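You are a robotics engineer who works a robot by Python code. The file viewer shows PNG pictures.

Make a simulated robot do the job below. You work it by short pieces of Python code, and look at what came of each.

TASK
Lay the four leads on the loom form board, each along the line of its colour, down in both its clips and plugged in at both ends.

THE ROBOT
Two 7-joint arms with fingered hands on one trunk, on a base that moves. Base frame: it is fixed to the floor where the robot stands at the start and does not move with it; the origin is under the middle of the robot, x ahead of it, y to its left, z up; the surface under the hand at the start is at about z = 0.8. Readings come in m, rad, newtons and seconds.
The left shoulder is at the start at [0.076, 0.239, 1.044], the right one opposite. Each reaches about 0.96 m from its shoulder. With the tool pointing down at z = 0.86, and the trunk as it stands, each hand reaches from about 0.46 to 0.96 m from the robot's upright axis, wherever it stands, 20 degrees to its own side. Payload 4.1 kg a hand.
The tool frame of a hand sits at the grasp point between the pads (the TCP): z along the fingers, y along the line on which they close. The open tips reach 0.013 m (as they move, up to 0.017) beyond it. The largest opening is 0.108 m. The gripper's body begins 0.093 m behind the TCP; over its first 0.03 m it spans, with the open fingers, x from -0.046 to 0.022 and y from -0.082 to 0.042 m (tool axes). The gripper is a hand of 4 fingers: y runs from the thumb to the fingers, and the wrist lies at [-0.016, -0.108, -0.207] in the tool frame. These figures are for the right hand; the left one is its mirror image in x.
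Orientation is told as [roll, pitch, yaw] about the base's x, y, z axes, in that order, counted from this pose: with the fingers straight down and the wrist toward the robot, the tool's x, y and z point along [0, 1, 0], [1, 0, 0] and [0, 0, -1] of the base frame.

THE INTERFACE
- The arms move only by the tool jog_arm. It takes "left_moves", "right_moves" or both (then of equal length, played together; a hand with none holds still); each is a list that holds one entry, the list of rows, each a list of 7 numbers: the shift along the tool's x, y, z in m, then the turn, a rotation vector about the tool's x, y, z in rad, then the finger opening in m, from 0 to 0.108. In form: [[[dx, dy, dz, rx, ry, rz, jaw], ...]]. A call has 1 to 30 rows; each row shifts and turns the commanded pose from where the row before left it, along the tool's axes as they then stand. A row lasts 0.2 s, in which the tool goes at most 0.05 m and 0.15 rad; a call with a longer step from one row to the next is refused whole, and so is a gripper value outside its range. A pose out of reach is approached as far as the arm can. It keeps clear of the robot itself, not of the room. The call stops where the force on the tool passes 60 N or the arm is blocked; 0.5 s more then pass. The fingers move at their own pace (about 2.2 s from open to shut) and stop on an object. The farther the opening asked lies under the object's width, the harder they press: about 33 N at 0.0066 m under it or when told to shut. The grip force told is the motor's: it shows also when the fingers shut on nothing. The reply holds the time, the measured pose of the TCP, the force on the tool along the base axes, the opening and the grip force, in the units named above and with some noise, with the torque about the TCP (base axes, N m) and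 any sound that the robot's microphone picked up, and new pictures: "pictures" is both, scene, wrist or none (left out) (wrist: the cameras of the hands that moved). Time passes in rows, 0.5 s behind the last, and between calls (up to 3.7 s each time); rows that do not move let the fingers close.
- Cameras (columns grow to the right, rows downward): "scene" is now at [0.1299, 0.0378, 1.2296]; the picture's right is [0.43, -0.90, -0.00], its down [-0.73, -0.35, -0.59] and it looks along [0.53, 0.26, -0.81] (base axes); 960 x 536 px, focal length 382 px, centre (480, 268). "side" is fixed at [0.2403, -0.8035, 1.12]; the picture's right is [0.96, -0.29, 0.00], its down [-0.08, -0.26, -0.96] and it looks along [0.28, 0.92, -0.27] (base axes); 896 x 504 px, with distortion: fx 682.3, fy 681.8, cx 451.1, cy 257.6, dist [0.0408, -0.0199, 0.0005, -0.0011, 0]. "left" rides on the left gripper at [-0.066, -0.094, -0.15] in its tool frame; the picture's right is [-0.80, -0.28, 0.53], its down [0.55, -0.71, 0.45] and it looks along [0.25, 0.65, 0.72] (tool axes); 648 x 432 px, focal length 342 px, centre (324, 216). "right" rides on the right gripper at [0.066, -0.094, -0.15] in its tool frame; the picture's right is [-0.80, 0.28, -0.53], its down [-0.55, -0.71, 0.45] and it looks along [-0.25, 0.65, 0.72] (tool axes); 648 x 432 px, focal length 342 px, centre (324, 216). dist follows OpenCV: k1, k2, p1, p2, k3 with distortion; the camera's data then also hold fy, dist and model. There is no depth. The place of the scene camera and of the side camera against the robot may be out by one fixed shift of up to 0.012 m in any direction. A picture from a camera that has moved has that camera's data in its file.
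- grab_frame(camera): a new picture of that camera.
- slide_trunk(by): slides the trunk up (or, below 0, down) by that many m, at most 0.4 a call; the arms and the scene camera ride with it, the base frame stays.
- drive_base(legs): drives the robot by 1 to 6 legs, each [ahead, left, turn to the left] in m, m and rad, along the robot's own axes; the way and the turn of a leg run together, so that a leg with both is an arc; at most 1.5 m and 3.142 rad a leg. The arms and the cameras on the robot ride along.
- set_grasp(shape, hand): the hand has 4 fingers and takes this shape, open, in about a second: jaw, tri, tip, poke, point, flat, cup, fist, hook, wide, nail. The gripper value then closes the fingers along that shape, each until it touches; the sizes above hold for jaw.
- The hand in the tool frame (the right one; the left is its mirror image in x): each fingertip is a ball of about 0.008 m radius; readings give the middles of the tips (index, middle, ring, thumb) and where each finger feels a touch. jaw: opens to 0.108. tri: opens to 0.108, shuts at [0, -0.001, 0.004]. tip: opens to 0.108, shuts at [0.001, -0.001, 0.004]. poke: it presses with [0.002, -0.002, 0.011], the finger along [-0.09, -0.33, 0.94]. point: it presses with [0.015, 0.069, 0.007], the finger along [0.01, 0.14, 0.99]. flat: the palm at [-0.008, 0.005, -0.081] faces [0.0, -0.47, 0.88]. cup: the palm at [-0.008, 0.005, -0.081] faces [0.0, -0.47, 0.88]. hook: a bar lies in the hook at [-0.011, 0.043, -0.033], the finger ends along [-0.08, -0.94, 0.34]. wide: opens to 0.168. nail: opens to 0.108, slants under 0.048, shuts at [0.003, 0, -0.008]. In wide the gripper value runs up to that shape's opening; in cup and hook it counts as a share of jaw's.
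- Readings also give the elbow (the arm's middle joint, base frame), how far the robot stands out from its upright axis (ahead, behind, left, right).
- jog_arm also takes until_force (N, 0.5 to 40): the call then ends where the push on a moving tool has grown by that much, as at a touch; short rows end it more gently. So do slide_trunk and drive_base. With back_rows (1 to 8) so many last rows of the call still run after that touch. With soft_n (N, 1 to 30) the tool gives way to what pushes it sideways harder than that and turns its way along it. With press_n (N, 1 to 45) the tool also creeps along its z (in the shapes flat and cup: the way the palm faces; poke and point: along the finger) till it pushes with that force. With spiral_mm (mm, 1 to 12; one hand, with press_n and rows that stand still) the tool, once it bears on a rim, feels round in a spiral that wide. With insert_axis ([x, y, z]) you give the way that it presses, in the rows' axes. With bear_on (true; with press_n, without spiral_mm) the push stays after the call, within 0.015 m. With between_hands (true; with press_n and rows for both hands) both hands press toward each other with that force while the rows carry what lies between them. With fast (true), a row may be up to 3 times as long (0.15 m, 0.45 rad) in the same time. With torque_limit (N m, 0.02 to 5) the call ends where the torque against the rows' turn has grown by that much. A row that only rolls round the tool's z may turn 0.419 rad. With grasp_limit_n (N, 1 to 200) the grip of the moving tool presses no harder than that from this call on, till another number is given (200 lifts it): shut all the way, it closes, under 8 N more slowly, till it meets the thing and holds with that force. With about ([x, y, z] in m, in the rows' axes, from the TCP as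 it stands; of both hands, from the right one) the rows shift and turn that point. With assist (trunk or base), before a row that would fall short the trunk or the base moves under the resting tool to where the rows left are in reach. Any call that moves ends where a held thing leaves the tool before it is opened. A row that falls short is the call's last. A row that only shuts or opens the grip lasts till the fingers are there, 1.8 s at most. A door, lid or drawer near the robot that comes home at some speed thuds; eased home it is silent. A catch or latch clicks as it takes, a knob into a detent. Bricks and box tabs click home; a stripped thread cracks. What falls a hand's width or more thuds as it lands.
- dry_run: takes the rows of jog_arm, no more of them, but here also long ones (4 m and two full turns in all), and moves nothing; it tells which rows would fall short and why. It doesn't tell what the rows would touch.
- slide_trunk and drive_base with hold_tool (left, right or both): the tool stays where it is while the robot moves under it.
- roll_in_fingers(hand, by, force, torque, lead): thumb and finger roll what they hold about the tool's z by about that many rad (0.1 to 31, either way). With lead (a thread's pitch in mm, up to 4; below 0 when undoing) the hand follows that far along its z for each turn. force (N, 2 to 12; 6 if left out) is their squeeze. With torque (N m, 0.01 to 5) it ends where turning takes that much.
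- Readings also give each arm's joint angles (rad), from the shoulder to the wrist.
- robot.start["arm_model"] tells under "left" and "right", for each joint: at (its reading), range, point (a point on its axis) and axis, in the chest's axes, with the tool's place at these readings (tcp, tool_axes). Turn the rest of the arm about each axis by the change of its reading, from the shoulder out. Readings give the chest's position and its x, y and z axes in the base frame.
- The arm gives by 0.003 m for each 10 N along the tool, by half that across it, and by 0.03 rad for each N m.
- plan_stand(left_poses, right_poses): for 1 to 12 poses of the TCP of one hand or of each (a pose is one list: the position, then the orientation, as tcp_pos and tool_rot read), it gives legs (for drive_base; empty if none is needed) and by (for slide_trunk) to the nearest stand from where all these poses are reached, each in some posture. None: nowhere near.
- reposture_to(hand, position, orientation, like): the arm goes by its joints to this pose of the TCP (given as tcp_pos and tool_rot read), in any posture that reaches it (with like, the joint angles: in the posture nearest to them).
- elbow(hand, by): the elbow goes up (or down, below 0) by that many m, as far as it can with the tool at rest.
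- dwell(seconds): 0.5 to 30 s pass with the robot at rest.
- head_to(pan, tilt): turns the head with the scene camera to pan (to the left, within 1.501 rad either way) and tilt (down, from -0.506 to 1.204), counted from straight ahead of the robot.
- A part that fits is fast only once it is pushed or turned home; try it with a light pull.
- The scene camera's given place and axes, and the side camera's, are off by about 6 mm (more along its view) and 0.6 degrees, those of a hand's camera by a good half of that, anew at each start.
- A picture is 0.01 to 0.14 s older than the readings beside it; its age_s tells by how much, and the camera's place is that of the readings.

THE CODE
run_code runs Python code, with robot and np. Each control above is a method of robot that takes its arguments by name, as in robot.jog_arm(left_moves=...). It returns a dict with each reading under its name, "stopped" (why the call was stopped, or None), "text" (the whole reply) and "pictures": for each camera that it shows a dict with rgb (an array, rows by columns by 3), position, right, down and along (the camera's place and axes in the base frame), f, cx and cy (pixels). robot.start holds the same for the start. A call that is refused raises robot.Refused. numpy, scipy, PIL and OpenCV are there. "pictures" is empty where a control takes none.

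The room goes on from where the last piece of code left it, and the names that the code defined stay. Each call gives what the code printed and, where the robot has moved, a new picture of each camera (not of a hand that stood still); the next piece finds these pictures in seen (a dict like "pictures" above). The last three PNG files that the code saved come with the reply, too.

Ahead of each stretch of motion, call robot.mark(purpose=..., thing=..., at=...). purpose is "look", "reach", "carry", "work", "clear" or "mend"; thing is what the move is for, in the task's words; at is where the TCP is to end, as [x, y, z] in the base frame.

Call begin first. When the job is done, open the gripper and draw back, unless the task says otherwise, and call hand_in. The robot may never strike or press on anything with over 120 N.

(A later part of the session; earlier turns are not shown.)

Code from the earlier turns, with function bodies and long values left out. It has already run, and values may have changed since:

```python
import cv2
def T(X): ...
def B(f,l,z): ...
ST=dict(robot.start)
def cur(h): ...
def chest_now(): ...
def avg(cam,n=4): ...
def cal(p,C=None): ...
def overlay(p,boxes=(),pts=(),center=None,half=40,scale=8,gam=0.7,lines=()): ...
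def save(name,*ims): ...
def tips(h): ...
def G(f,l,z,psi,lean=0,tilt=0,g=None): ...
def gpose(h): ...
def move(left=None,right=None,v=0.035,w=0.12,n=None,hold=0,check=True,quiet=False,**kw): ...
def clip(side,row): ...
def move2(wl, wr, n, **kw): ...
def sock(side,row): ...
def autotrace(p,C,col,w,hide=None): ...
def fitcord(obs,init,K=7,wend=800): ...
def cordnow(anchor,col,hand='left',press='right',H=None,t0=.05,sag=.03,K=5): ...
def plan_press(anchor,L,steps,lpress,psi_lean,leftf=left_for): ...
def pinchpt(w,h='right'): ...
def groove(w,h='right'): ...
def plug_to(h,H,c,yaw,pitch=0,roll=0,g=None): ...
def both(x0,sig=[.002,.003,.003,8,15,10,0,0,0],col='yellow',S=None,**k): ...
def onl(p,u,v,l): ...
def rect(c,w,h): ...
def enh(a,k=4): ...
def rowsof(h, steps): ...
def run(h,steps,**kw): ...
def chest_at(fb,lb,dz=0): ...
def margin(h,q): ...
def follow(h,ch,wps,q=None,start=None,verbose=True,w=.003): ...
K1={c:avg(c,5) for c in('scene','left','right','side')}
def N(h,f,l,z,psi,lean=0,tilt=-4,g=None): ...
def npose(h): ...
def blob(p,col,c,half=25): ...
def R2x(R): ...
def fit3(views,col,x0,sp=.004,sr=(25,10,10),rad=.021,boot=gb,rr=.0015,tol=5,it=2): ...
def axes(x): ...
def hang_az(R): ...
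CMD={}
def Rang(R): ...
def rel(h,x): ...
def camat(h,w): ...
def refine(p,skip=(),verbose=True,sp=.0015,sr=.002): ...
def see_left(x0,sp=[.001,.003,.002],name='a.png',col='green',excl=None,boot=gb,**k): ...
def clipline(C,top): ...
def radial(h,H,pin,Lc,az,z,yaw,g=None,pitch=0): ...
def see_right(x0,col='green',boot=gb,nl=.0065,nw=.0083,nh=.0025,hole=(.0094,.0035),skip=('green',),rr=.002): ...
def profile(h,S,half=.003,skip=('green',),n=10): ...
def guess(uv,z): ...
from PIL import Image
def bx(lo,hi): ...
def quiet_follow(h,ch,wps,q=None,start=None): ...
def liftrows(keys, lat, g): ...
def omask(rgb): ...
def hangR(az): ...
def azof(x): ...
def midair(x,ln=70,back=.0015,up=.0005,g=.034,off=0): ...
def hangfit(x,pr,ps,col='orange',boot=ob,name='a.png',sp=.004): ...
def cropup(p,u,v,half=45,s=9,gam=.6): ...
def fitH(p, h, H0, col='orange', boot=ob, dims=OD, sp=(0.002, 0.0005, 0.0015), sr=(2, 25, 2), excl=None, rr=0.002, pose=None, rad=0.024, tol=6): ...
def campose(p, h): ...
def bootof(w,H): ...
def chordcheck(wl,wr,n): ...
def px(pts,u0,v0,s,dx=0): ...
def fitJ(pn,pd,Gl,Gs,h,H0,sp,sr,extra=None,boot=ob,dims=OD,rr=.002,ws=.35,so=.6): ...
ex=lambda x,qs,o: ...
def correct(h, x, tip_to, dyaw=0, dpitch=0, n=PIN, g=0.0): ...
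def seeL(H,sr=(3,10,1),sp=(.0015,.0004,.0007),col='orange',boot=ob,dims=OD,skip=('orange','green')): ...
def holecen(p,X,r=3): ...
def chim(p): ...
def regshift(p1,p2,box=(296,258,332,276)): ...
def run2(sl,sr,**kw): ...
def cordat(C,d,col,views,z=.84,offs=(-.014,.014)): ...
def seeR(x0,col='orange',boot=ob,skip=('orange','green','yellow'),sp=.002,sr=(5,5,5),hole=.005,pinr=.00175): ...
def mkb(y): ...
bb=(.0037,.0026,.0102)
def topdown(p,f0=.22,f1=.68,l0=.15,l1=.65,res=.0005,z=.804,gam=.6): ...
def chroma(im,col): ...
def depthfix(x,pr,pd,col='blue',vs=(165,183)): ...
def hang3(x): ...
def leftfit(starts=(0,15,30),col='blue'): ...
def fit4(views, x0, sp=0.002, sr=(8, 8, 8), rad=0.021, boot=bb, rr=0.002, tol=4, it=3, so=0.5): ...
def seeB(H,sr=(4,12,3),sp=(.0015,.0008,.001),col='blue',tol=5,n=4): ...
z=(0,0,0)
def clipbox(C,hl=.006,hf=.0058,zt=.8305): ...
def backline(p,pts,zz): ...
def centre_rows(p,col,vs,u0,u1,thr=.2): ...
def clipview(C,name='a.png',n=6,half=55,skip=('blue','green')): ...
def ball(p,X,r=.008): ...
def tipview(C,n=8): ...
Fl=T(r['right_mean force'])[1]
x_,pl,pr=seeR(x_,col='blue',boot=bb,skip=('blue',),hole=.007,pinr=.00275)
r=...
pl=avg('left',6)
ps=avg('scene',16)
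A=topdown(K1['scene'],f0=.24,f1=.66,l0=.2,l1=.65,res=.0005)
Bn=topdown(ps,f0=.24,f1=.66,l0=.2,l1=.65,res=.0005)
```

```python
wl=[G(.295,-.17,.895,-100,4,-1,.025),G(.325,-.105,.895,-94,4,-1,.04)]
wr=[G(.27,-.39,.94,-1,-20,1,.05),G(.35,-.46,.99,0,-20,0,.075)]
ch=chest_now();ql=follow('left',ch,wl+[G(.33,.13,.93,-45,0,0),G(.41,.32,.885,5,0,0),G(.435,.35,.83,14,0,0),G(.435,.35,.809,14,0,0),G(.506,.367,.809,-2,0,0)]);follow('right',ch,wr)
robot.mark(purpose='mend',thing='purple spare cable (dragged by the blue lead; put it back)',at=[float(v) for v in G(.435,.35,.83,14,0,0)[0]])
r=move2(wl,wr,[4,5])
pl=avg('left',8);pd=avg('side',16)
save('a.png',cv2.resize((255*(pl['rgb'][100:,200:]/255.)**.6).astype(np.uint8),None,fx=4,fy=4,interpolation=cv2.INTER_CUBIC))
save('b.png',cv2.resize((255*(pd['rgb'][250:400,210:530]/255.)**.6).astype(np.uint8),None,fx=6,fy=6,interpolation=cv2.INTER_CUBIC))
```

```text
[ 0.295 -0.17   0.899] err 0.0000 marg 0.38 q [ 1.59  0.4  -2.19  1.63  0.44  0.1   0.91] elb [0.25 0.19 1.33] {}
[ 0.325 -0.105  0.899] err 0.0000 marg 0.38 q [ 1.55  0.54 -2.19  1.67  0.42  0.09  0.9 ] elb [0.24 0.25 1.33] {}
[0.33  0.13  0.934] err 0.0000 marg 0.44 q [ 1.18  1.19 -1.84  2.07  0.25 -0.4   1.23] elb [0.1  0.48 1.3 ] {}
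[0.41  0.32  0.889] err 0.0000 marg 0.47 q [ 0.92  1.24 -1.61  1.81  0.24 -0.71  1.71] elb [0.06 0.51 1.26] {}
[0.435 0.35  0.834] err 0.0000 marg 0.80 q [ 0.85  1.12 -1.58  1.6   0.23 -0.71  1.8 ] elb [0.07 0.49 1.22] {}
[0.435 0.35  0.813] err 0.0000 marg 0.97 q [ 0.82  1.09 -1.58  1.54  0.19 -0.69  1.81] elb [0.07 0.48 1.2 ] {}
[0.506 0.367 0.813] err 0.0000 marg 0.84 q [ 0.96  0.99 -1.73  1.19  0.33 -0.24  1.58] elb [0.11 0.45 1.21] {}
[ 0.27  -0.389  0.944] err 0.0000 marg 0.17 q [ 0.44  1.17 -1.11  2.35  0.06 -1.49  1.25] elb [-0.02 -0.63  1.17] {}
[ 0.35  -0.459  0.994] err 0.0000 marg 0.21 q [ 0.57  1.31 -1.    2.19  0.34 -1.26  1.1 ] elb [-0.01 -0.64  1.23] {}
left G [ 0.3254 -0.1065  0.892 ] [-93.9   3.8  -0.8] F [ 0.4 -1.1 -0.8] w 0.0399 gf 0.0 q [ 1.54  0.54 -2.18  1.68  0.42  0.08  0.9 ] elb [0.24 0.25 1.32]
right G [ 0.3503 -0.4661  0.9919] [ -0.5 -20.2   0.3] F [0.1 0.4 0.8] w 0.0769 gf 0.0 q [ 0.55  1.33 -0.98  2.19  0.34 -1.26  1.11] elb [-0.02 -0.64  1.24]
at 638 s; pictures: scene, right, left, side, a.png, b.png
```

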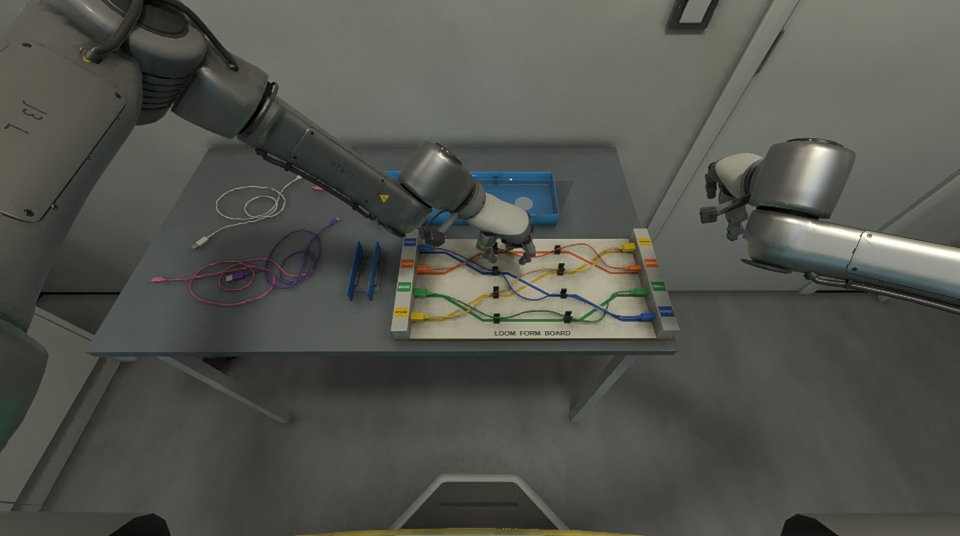

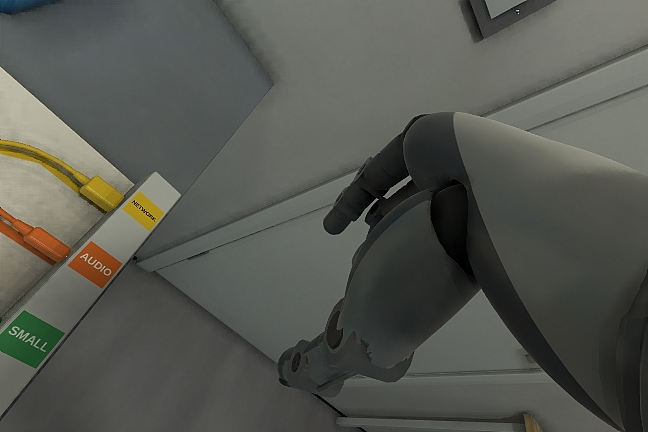

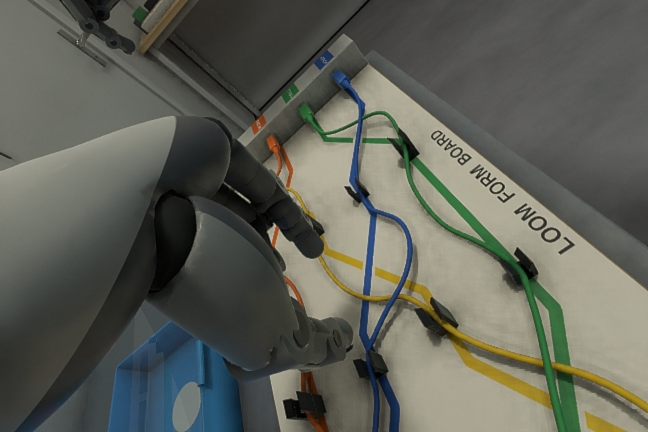

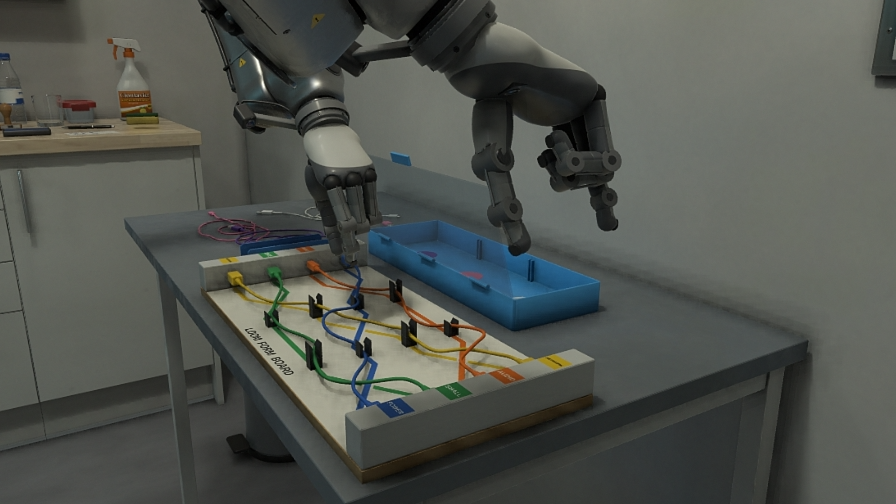

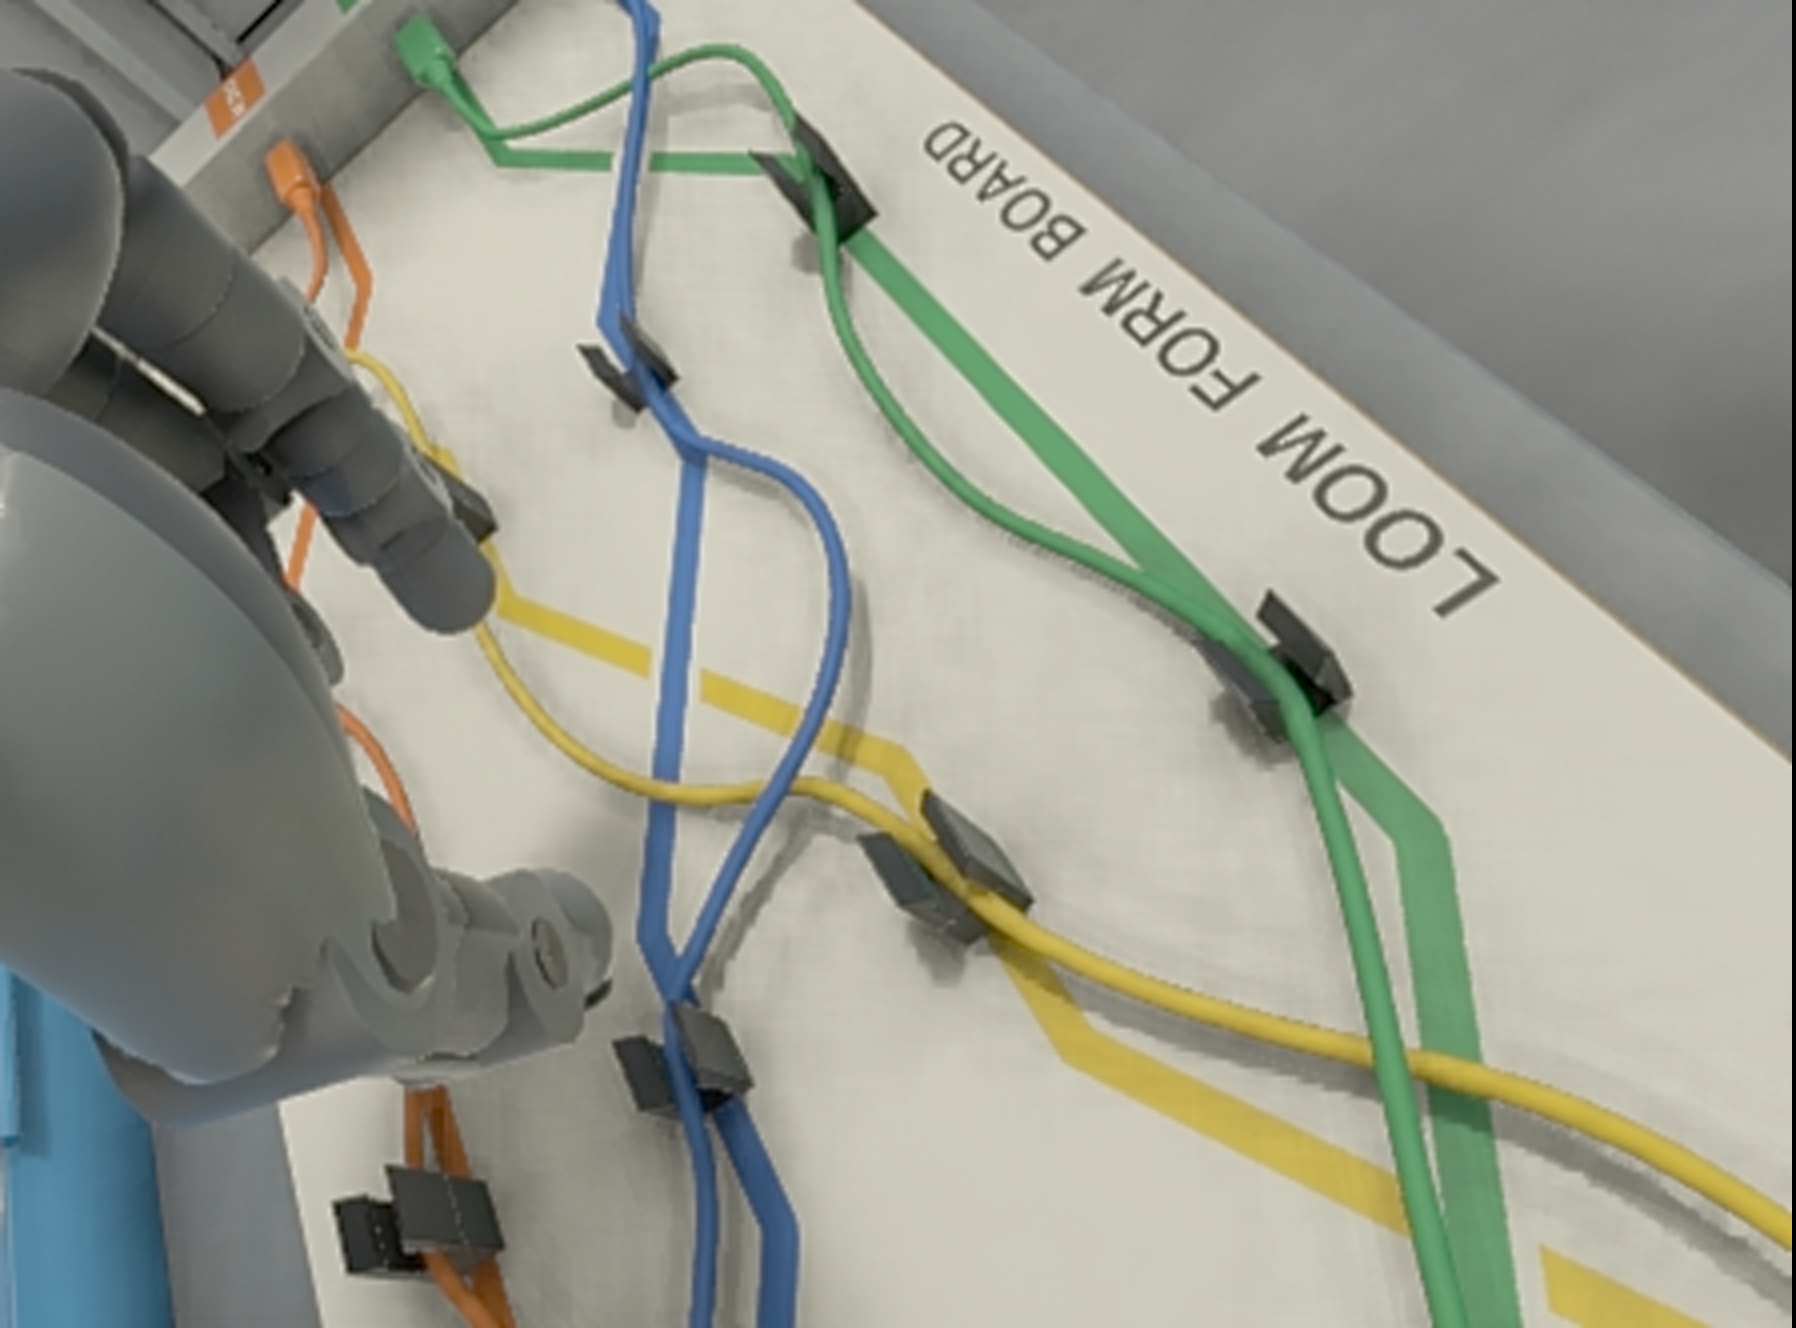

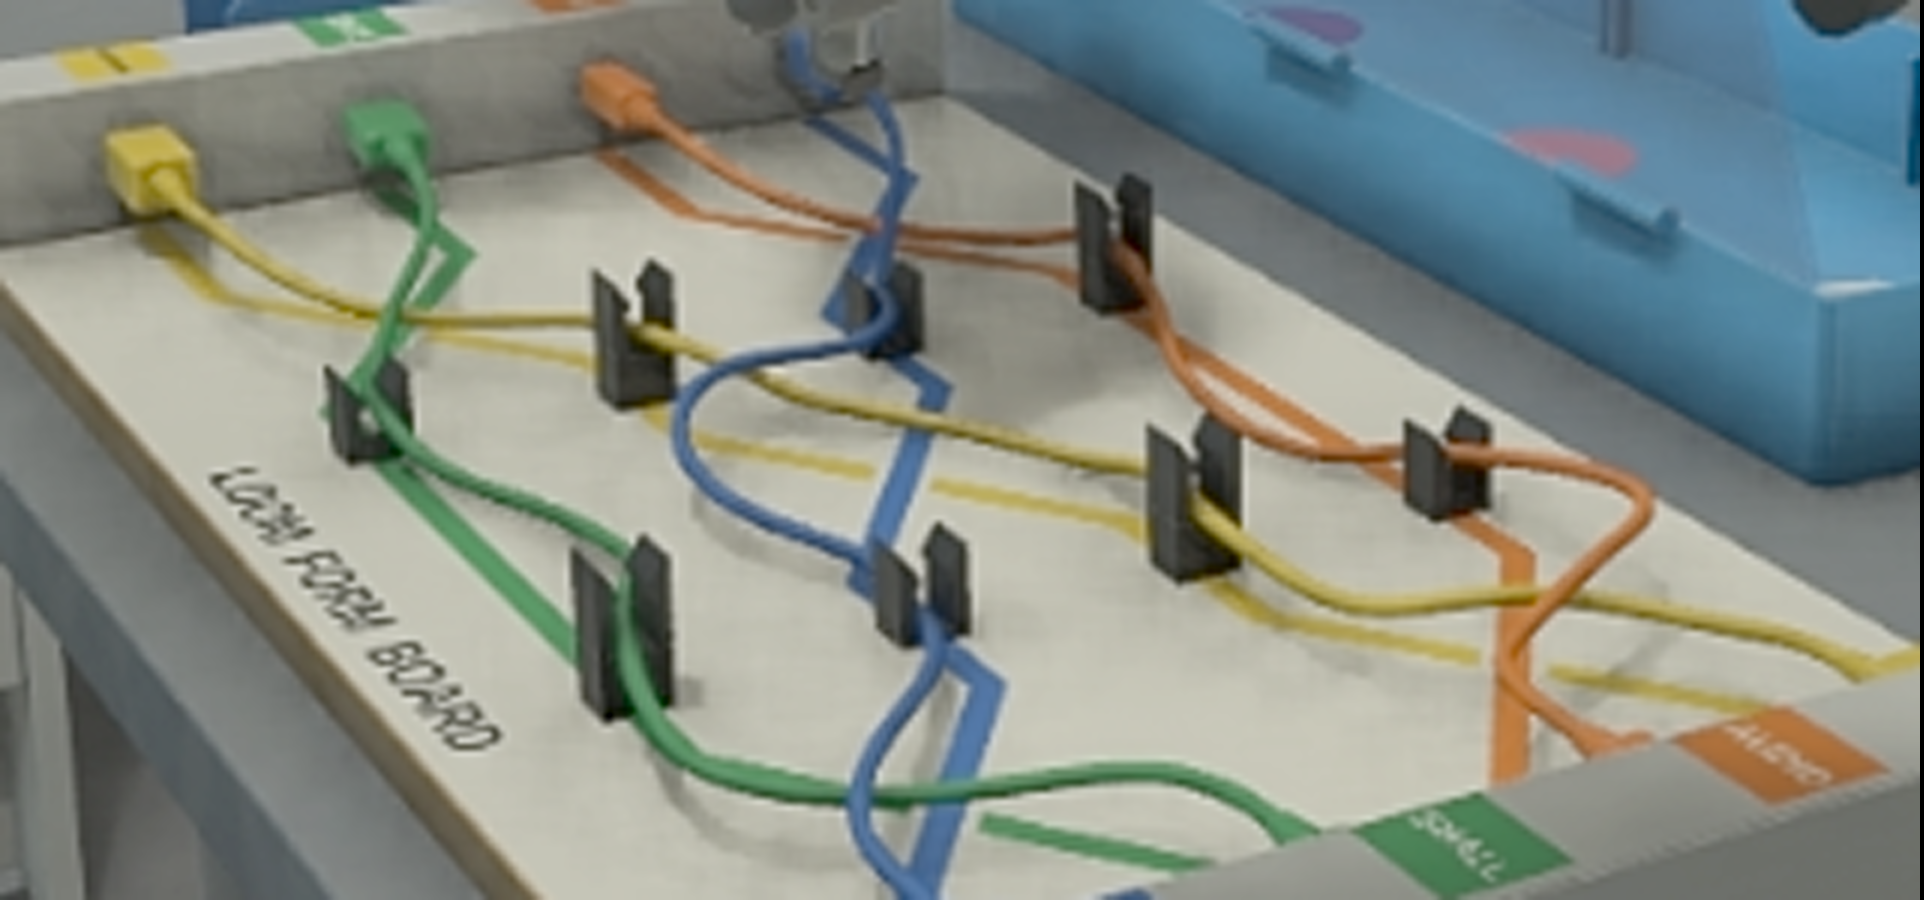

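```python
CL={'blue L':(1,2,.8305),'green L':(1,0,.8305),'orange R':(-1,3,.8305),'blue R':(-1,1,.8305),'yellow L':(1,1,.8405),'orange L':(1,3,.8405),'yellow R':(-1,2,.8405),'green R':(-1,0,.8405)}
pd=avg('side',30);p1=refine(avg('left',14),skip=(),sp=.003,sr=.003)
def tile(p,k,half,scale):
    s,row,zt=CL[k];C=clip(s,row);c=B(C[0],C[1],(zt+.8122)/2);a=overlay(p,center=c,half=half,scale=scale,gam=.55,pts=[B(C[0],C[1]-.006,zt-.004),B(C[0],C[1]+.006,zt-.004)]);cv2.putText(a,k,(5,20),0,.7,(255,255,0),2);return a
ks=list(CL);ims=[tile(pd,k,20,12) for k in ks]
Image.fromarray(np.vstack([np.hstack(ims[:4]),np.hstack(ims[4:])])).save('a.png')
ims=[tile(p1,k,30,8) for k in ('blue L','green L','blue R','yellow L','orange L','green R')]
Image.fromarray(np.vstack([np.hstack(ims[:3]),np.hstack(ims[3:])])).save('b.png')
```

```text
left lines 37 [('blue', 3), ('blue', 4), ('blue', 5), ('blue', 6), ('green', 3), ('green', 5), ('orange', 5), ('yellow', 2), ('yellow', 3)] shift mm [ 0.4  0.9 -0.3] sd [0.8 0.7 0.9] cost 0.021
at 638 s; pictures: a.png, b.png
```

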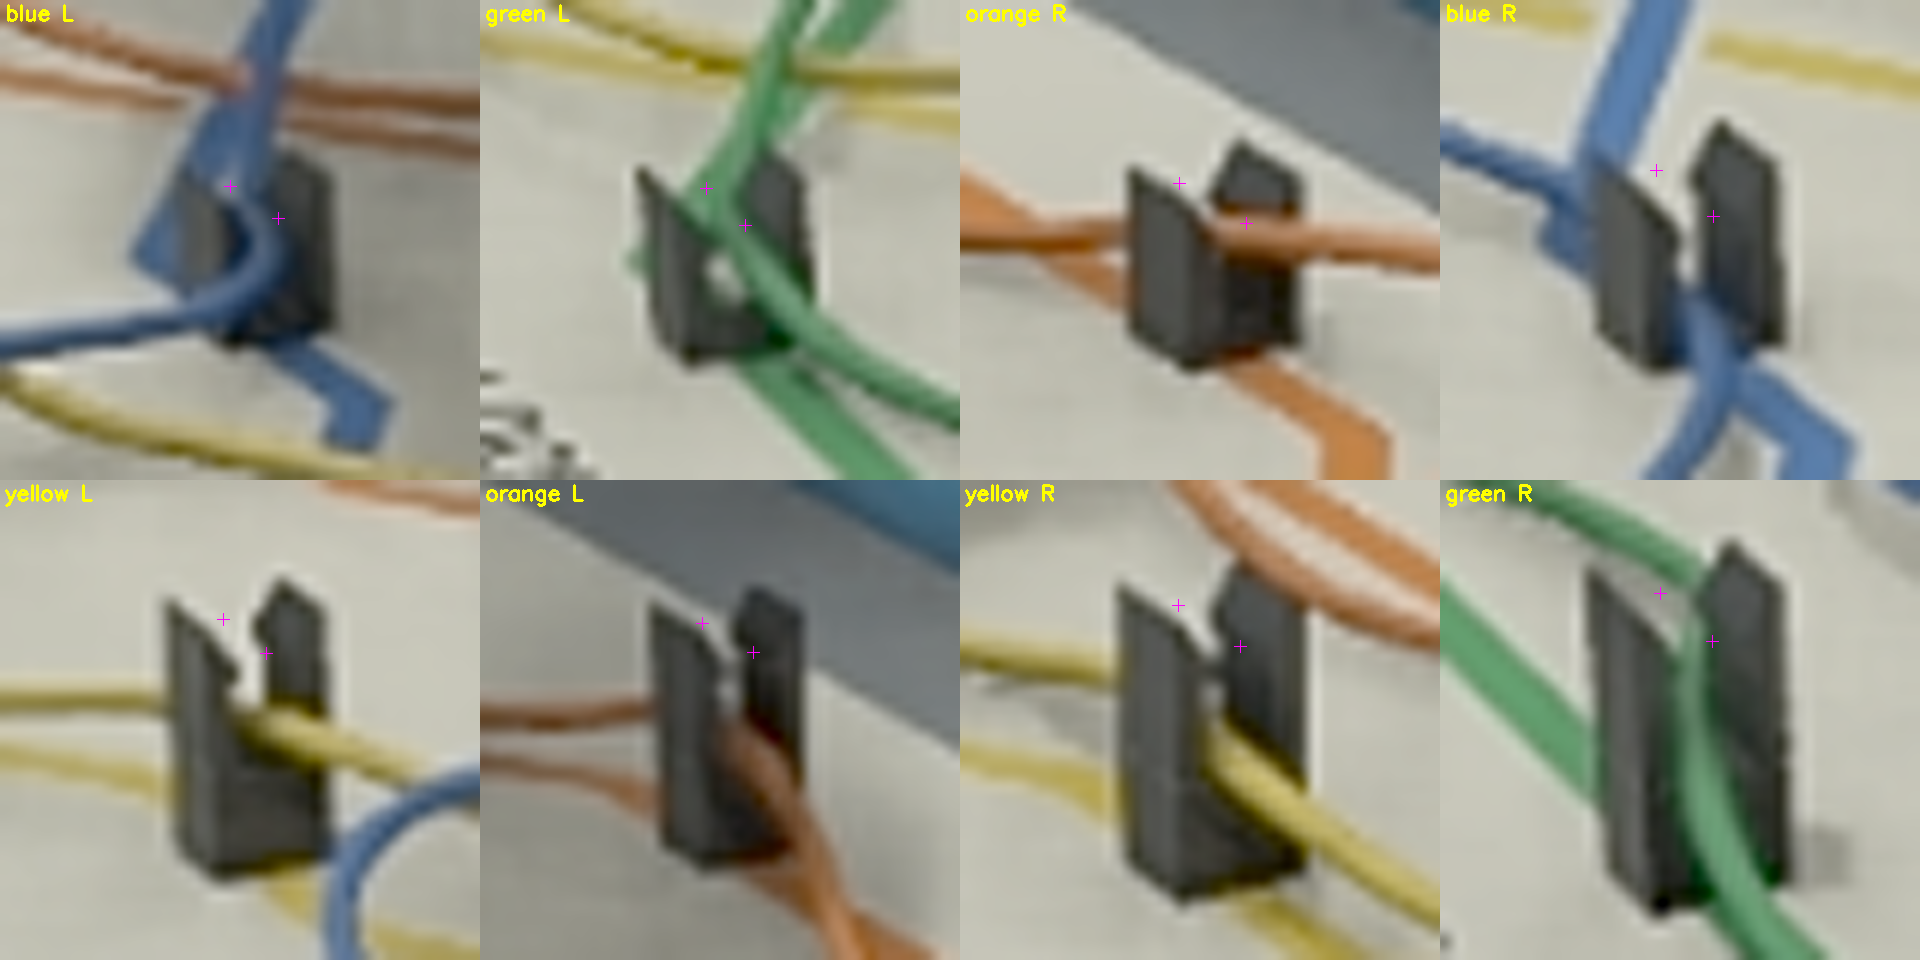

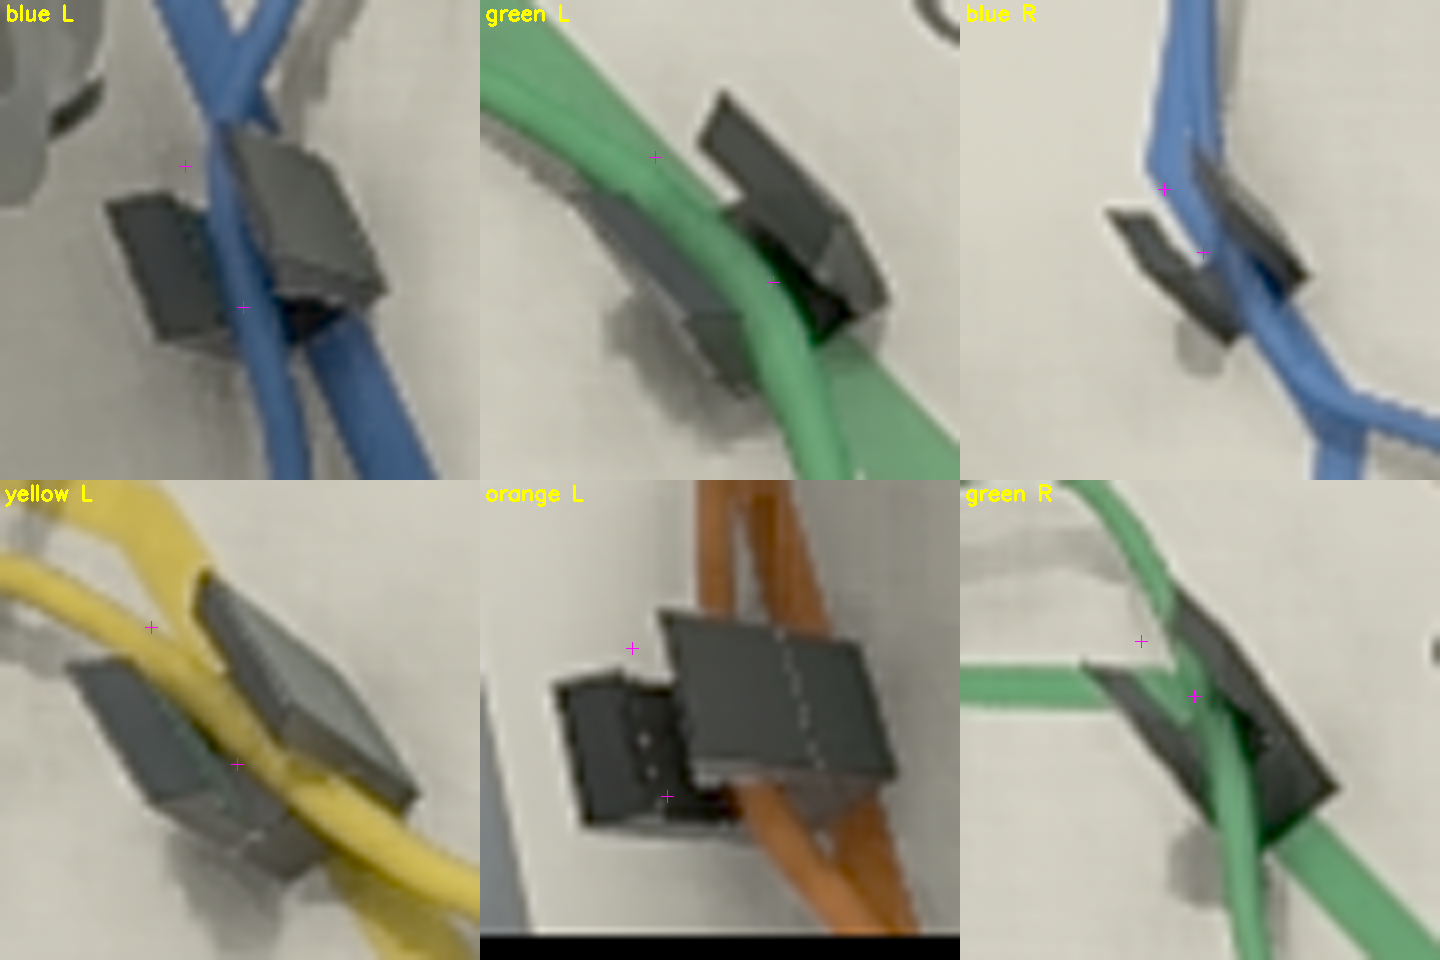

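```python
C=clip(1,0);c=B(C[0],C[1],.824)
def prong(C,zt=.8305):
    out=[]
    for s in(-1,1):
        for f_,z_ in((.0058,zt),(.0015,zt-.004)): out.append(np.array([B(C[0]+s*f_,C[1]-.006,z_),B(C[0]+s*f_,C[1]+.006,z_)]))
    return out
a=overlay(p1,center=c,half=22,scale=20,gam=.55);b=overlay(pd,center=c,half=14,scale=32,gam=.55)
save('a.png',a,b);L1_=p1['last'];L2_=pd['last']
save('b.png',overlay(p1,center=c,half=22,scale=20,gam=.55,lines=prong(C)),overlay(pd,center=c,half=14,scale=32,gam=.55,lines=prong(C)))
print(T(cal(p1)['position']))
```

```text
[0.2566 0.0014 1.0325]
at 638 s; pictures: a.png, b.png
```

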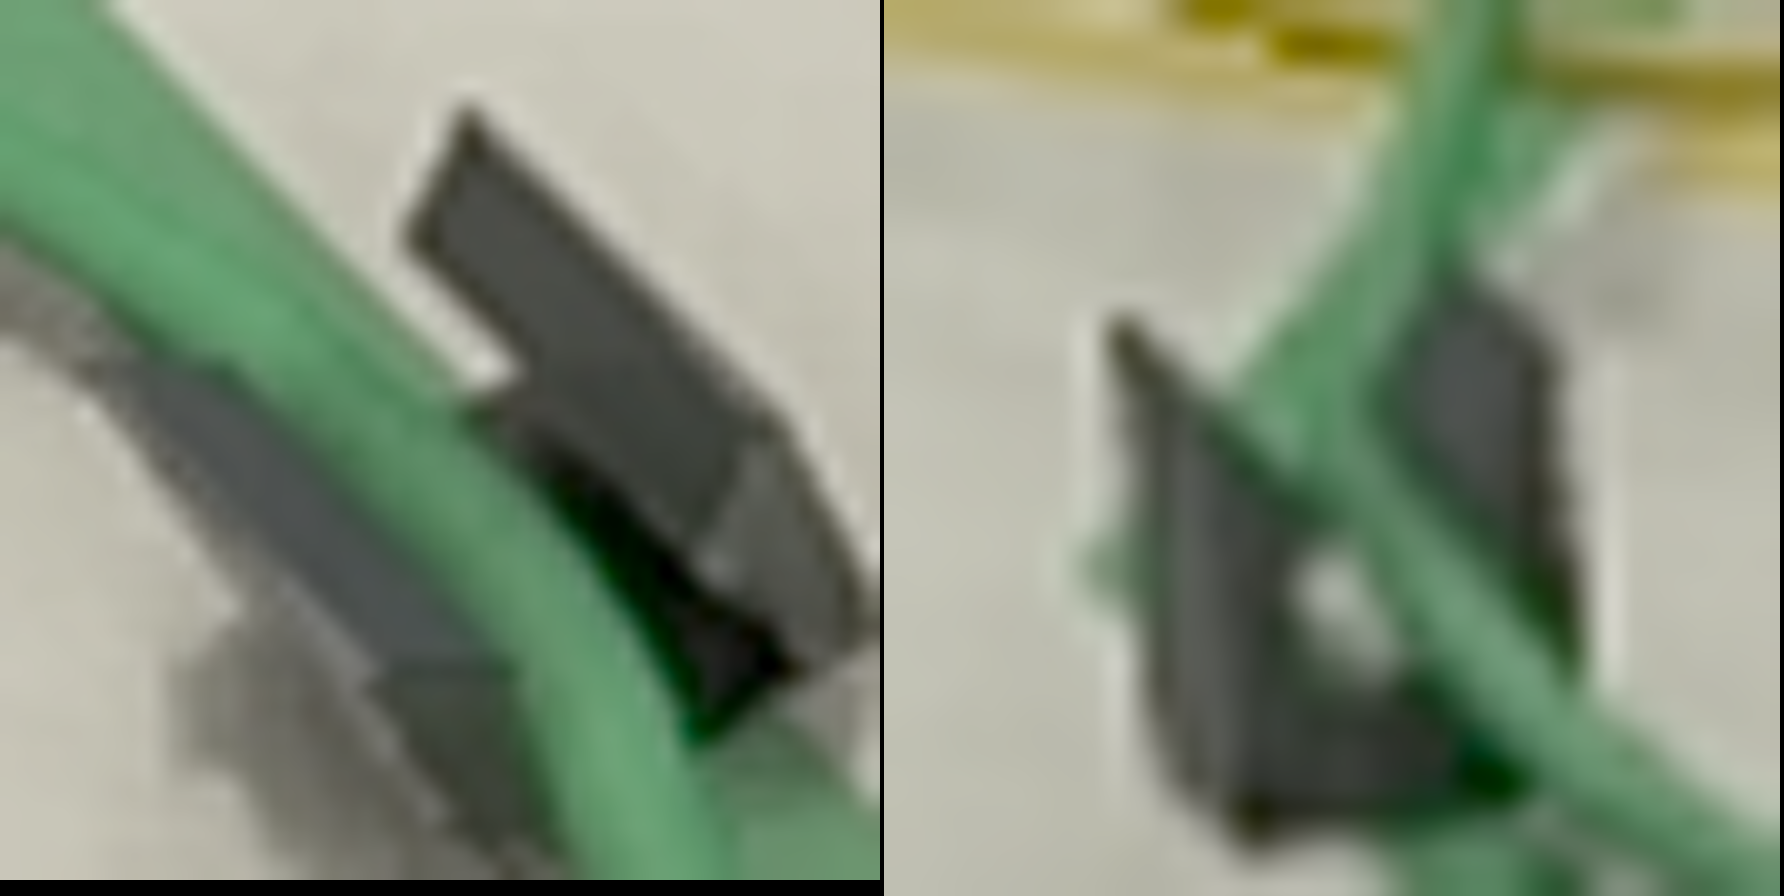

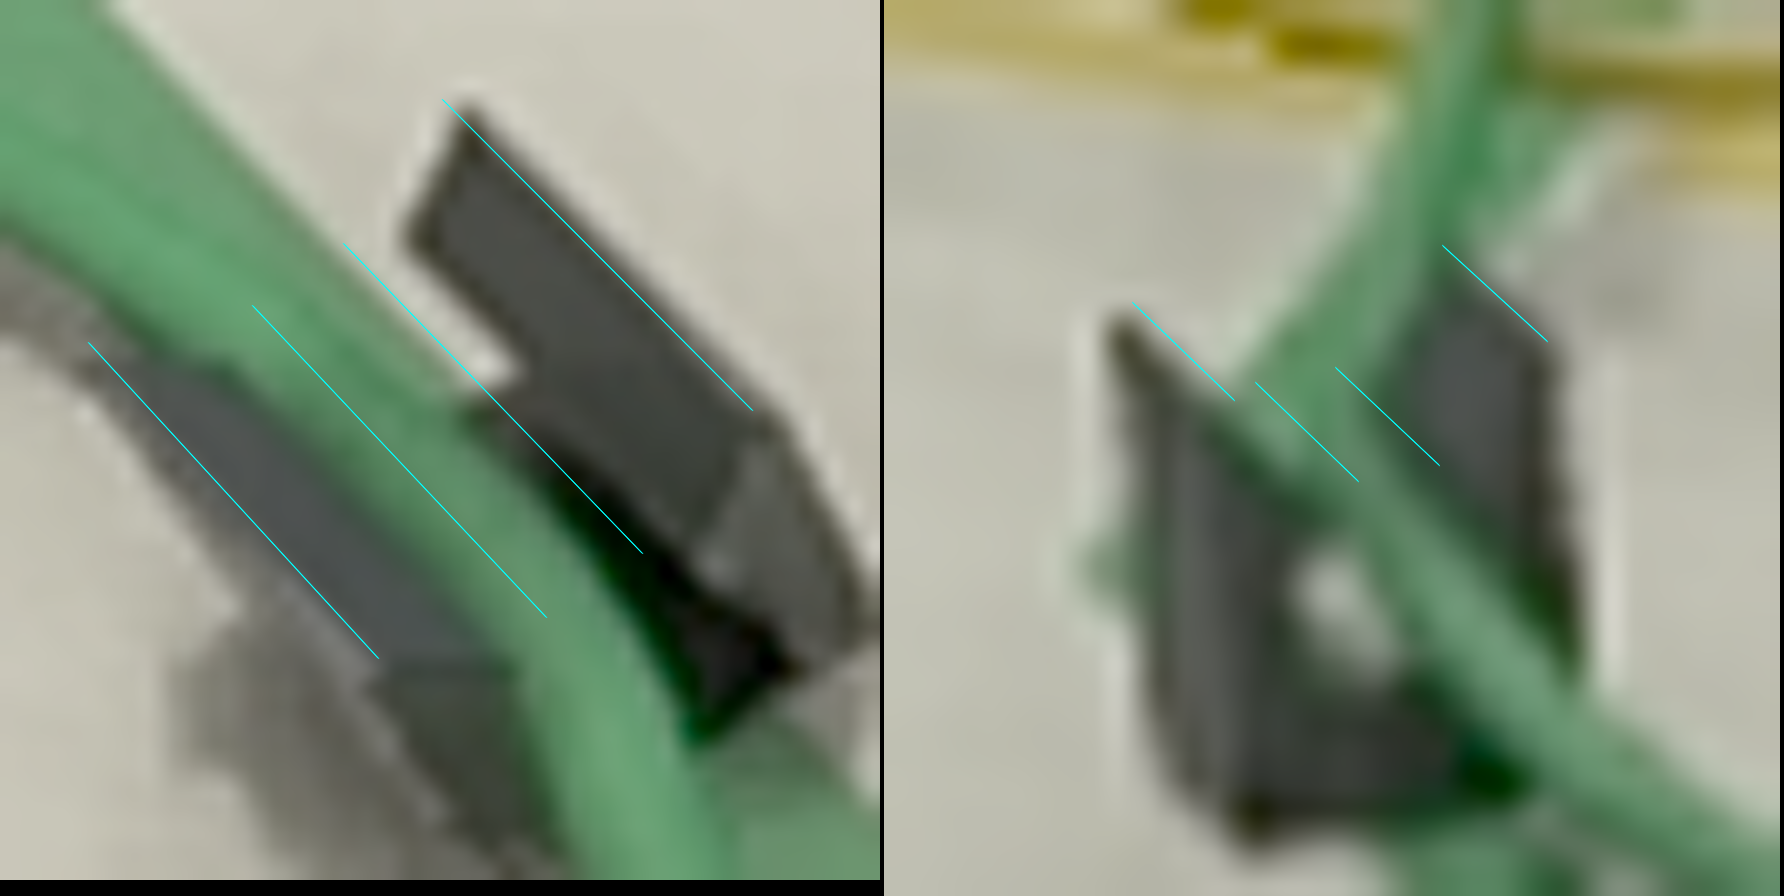

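```python
wl=[G(.33,.02,.925,-72,2,0,.043),G(.34,.15,.935,-42,0,0,.045),G(.405,.305,.89,2,0,0,.045),G(.432,.35,.845,13,0,0,.045)]
follow('left',chest_now(),wl)
r=move(left=wl,v=.04,w=.135,hold=1)
t=tips('left');print(T(t[0]),T(t[3]),ST['left_fingertips'])
pl=avg('left',8);ps=avg('scene',8)
def tdm(p,pts=(),**k):
    a=topdown(p,f0=.28,f1=.60,l0=.24,l1=.54,res=.00035,z=.803,**k)
    for X in pts: cv2.circle(a,(int((.54-X[1])/.00035),int((.60-X[0])/.00035)),int(.008/.00035),(255,0,0),1,cv2.LINE_AA)
    return a
save('a.png',tdm(pl,[T(t[0]),T(t[3])]),enh(tdm(ps,[T(t[0]),T(t[3])]),1.6))
```

```text
[0.33  0.02  0.929] err 0.0000 marg 0.42 q [ 1.42  0.92 -2.05  1.93  0.37 -0.15  0.99] elb [0.19 0.39 1.33] {}
[0.34  0.15  0.939] err 0.0000 marg 0.45 q [ 1.18  1.22 -1.83  2.06  0.27 -0.4   1.24] elb [0.09 0.49 1.31] {}
[0.405 0.305 0.894] err 0.0000 marg 0.48 q [ 0.93  1.25 -1.62  1.85  0.23 -0.7   1.69] elb [0.06 0.51 1.27] {}
[0.432 0.35  0.849] err 0.0000 marg 0.76 q [ 0.87  1.16 -1.59  1.65  0.24 -0.71  1.78] elb [0.07 0.49 1.23] {}
left G [0.4305 0.3506 0.8436] [13.1 -0.1 -0.1] F [-0.3  0.2  0.2] w 0.0444 gf 0.1 q [ 0.85  1.16 -1.56  1.66  0.24 -0.73  1.77] elb [0.06 0.5  1.23]
[0.46   0.357  0.8463] [0.4009 0.3465 0.8423] [[-0.0005, 0.0303, 0.0034], [0.0089, -0.0043, -0.0507], [0.0264, -0.0072, -0.0601], [0.0027, -0.0298, 0.0033]]
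at 643 s; pictures: scene, left, side, a.png
```

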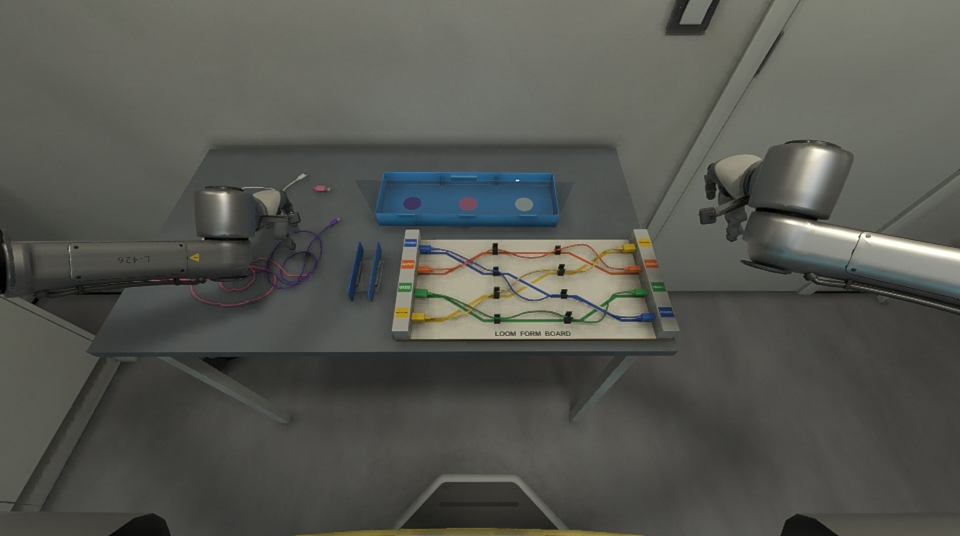

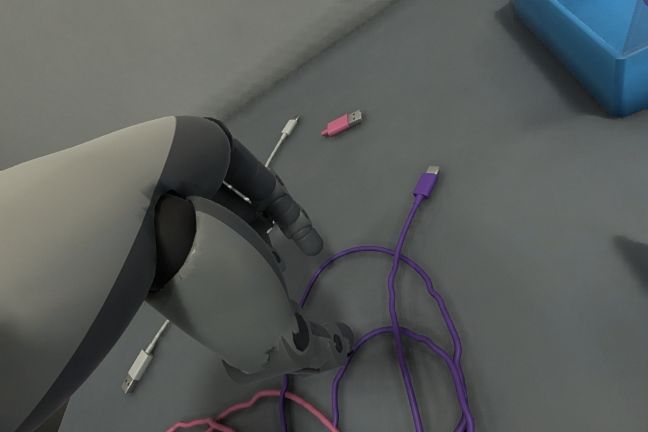

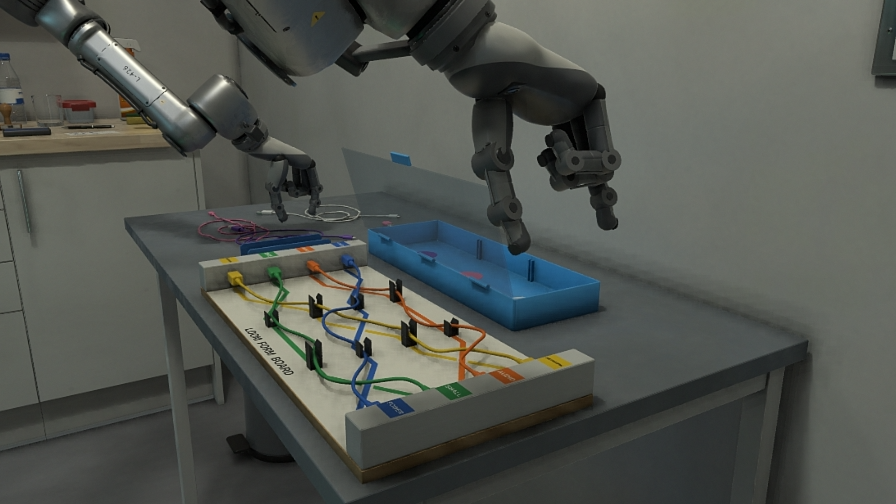

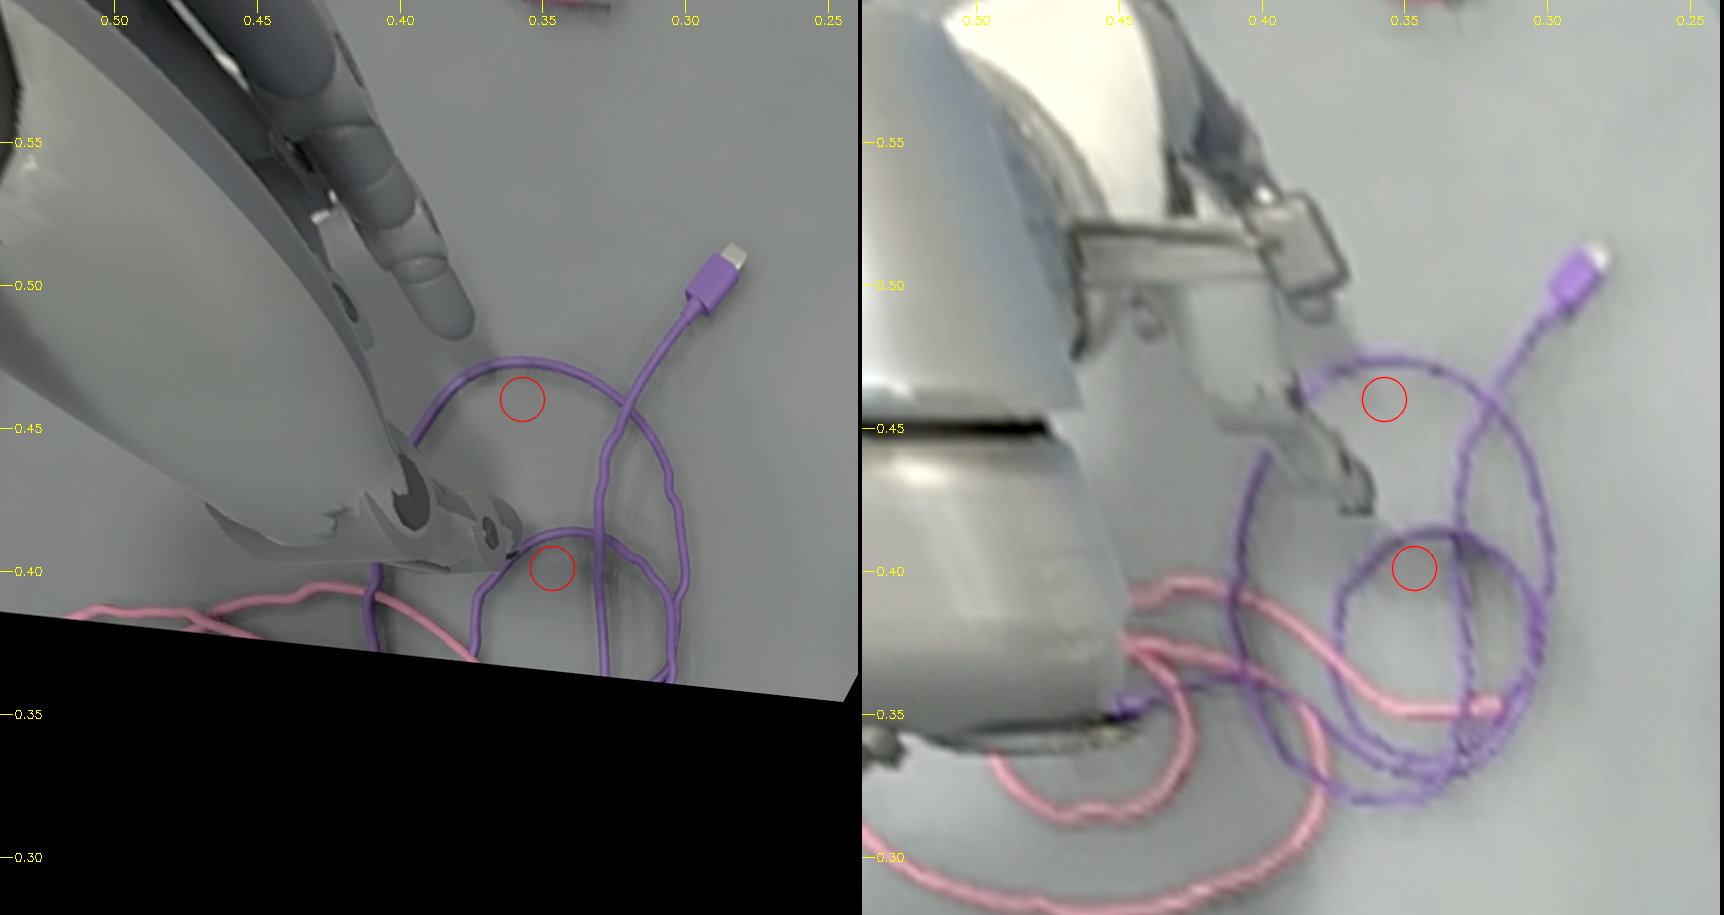

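```python
robot.mark(purpose='mend',thing='purple spare cable (draw it back to its place)',at=[float(v) for v in G(.5075,.3655,.808,-1,0,-3.3)[0]])
r=move(left=[G(.4305,.351,.8125,13,0,-3.6,.045)],n=4)
r=run('left',[((0,0,-.0015),.045)]*6,until_force=2.0)
t=tips('left');print(T(t[0]),T(t[3]))
p0=gpose('left')[0];CMD['left']=None
r=move(left=[G(.468,.358,p0[2],6,0,-3.4,.052)],n=8,press_n=1.5,check=False)
t=tips('left');print(T(t[0]),T(t[3]))
pl=avg('left',4);ps=avg('scene',6)
save('a.png',tdm(pl,[T(t[0]),T(t[3])]),enh(tdm(ps,[T(t[0]),T(t[3])]),1.6))
```

```text
left G [0.4303 0.35   0.8095] [13.  -0.4 -3.6] F [ 0.6 -0.1 -0.4] w 0.0444 gf 0.1 q [ 0.84  1.1  -1.58  1.57  0.31 -0.68  1.72] elb [0.07 0.48 1.21]
STOPPED stopped in row 4 (left hand): the force on the tool changed by as much as was asked; the comman
left G [0.4299 0.3515 0.8096] [13.  -0.4 -3.6] F [-0.2 -0.7  0.4] w 0.0447 gf 0.1 q [ 0.84  1.1  -1.58  1.56  0.31 -0.68  1.72] elb [0.07 0.49 1.21]
[0.4596 0.3578 0.8104] [0.4002 0.3479 0.8106]
left G [0.4674 0.3567 0.8079] [ 6.1  0.2 -3.5] F [ 0.3  0.4 -0.3] w 0.0472 gf 0.0 q [ 0.9   1.05 -1.62  1.41  0.4  -0.51  1.55] elb [0.09 0.47 1.21]
[0.4949 0.3593 0.8082] [0.4364 0.3556 0.81  ]
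at 648 s; pictures: scene, left, side, a.png
```

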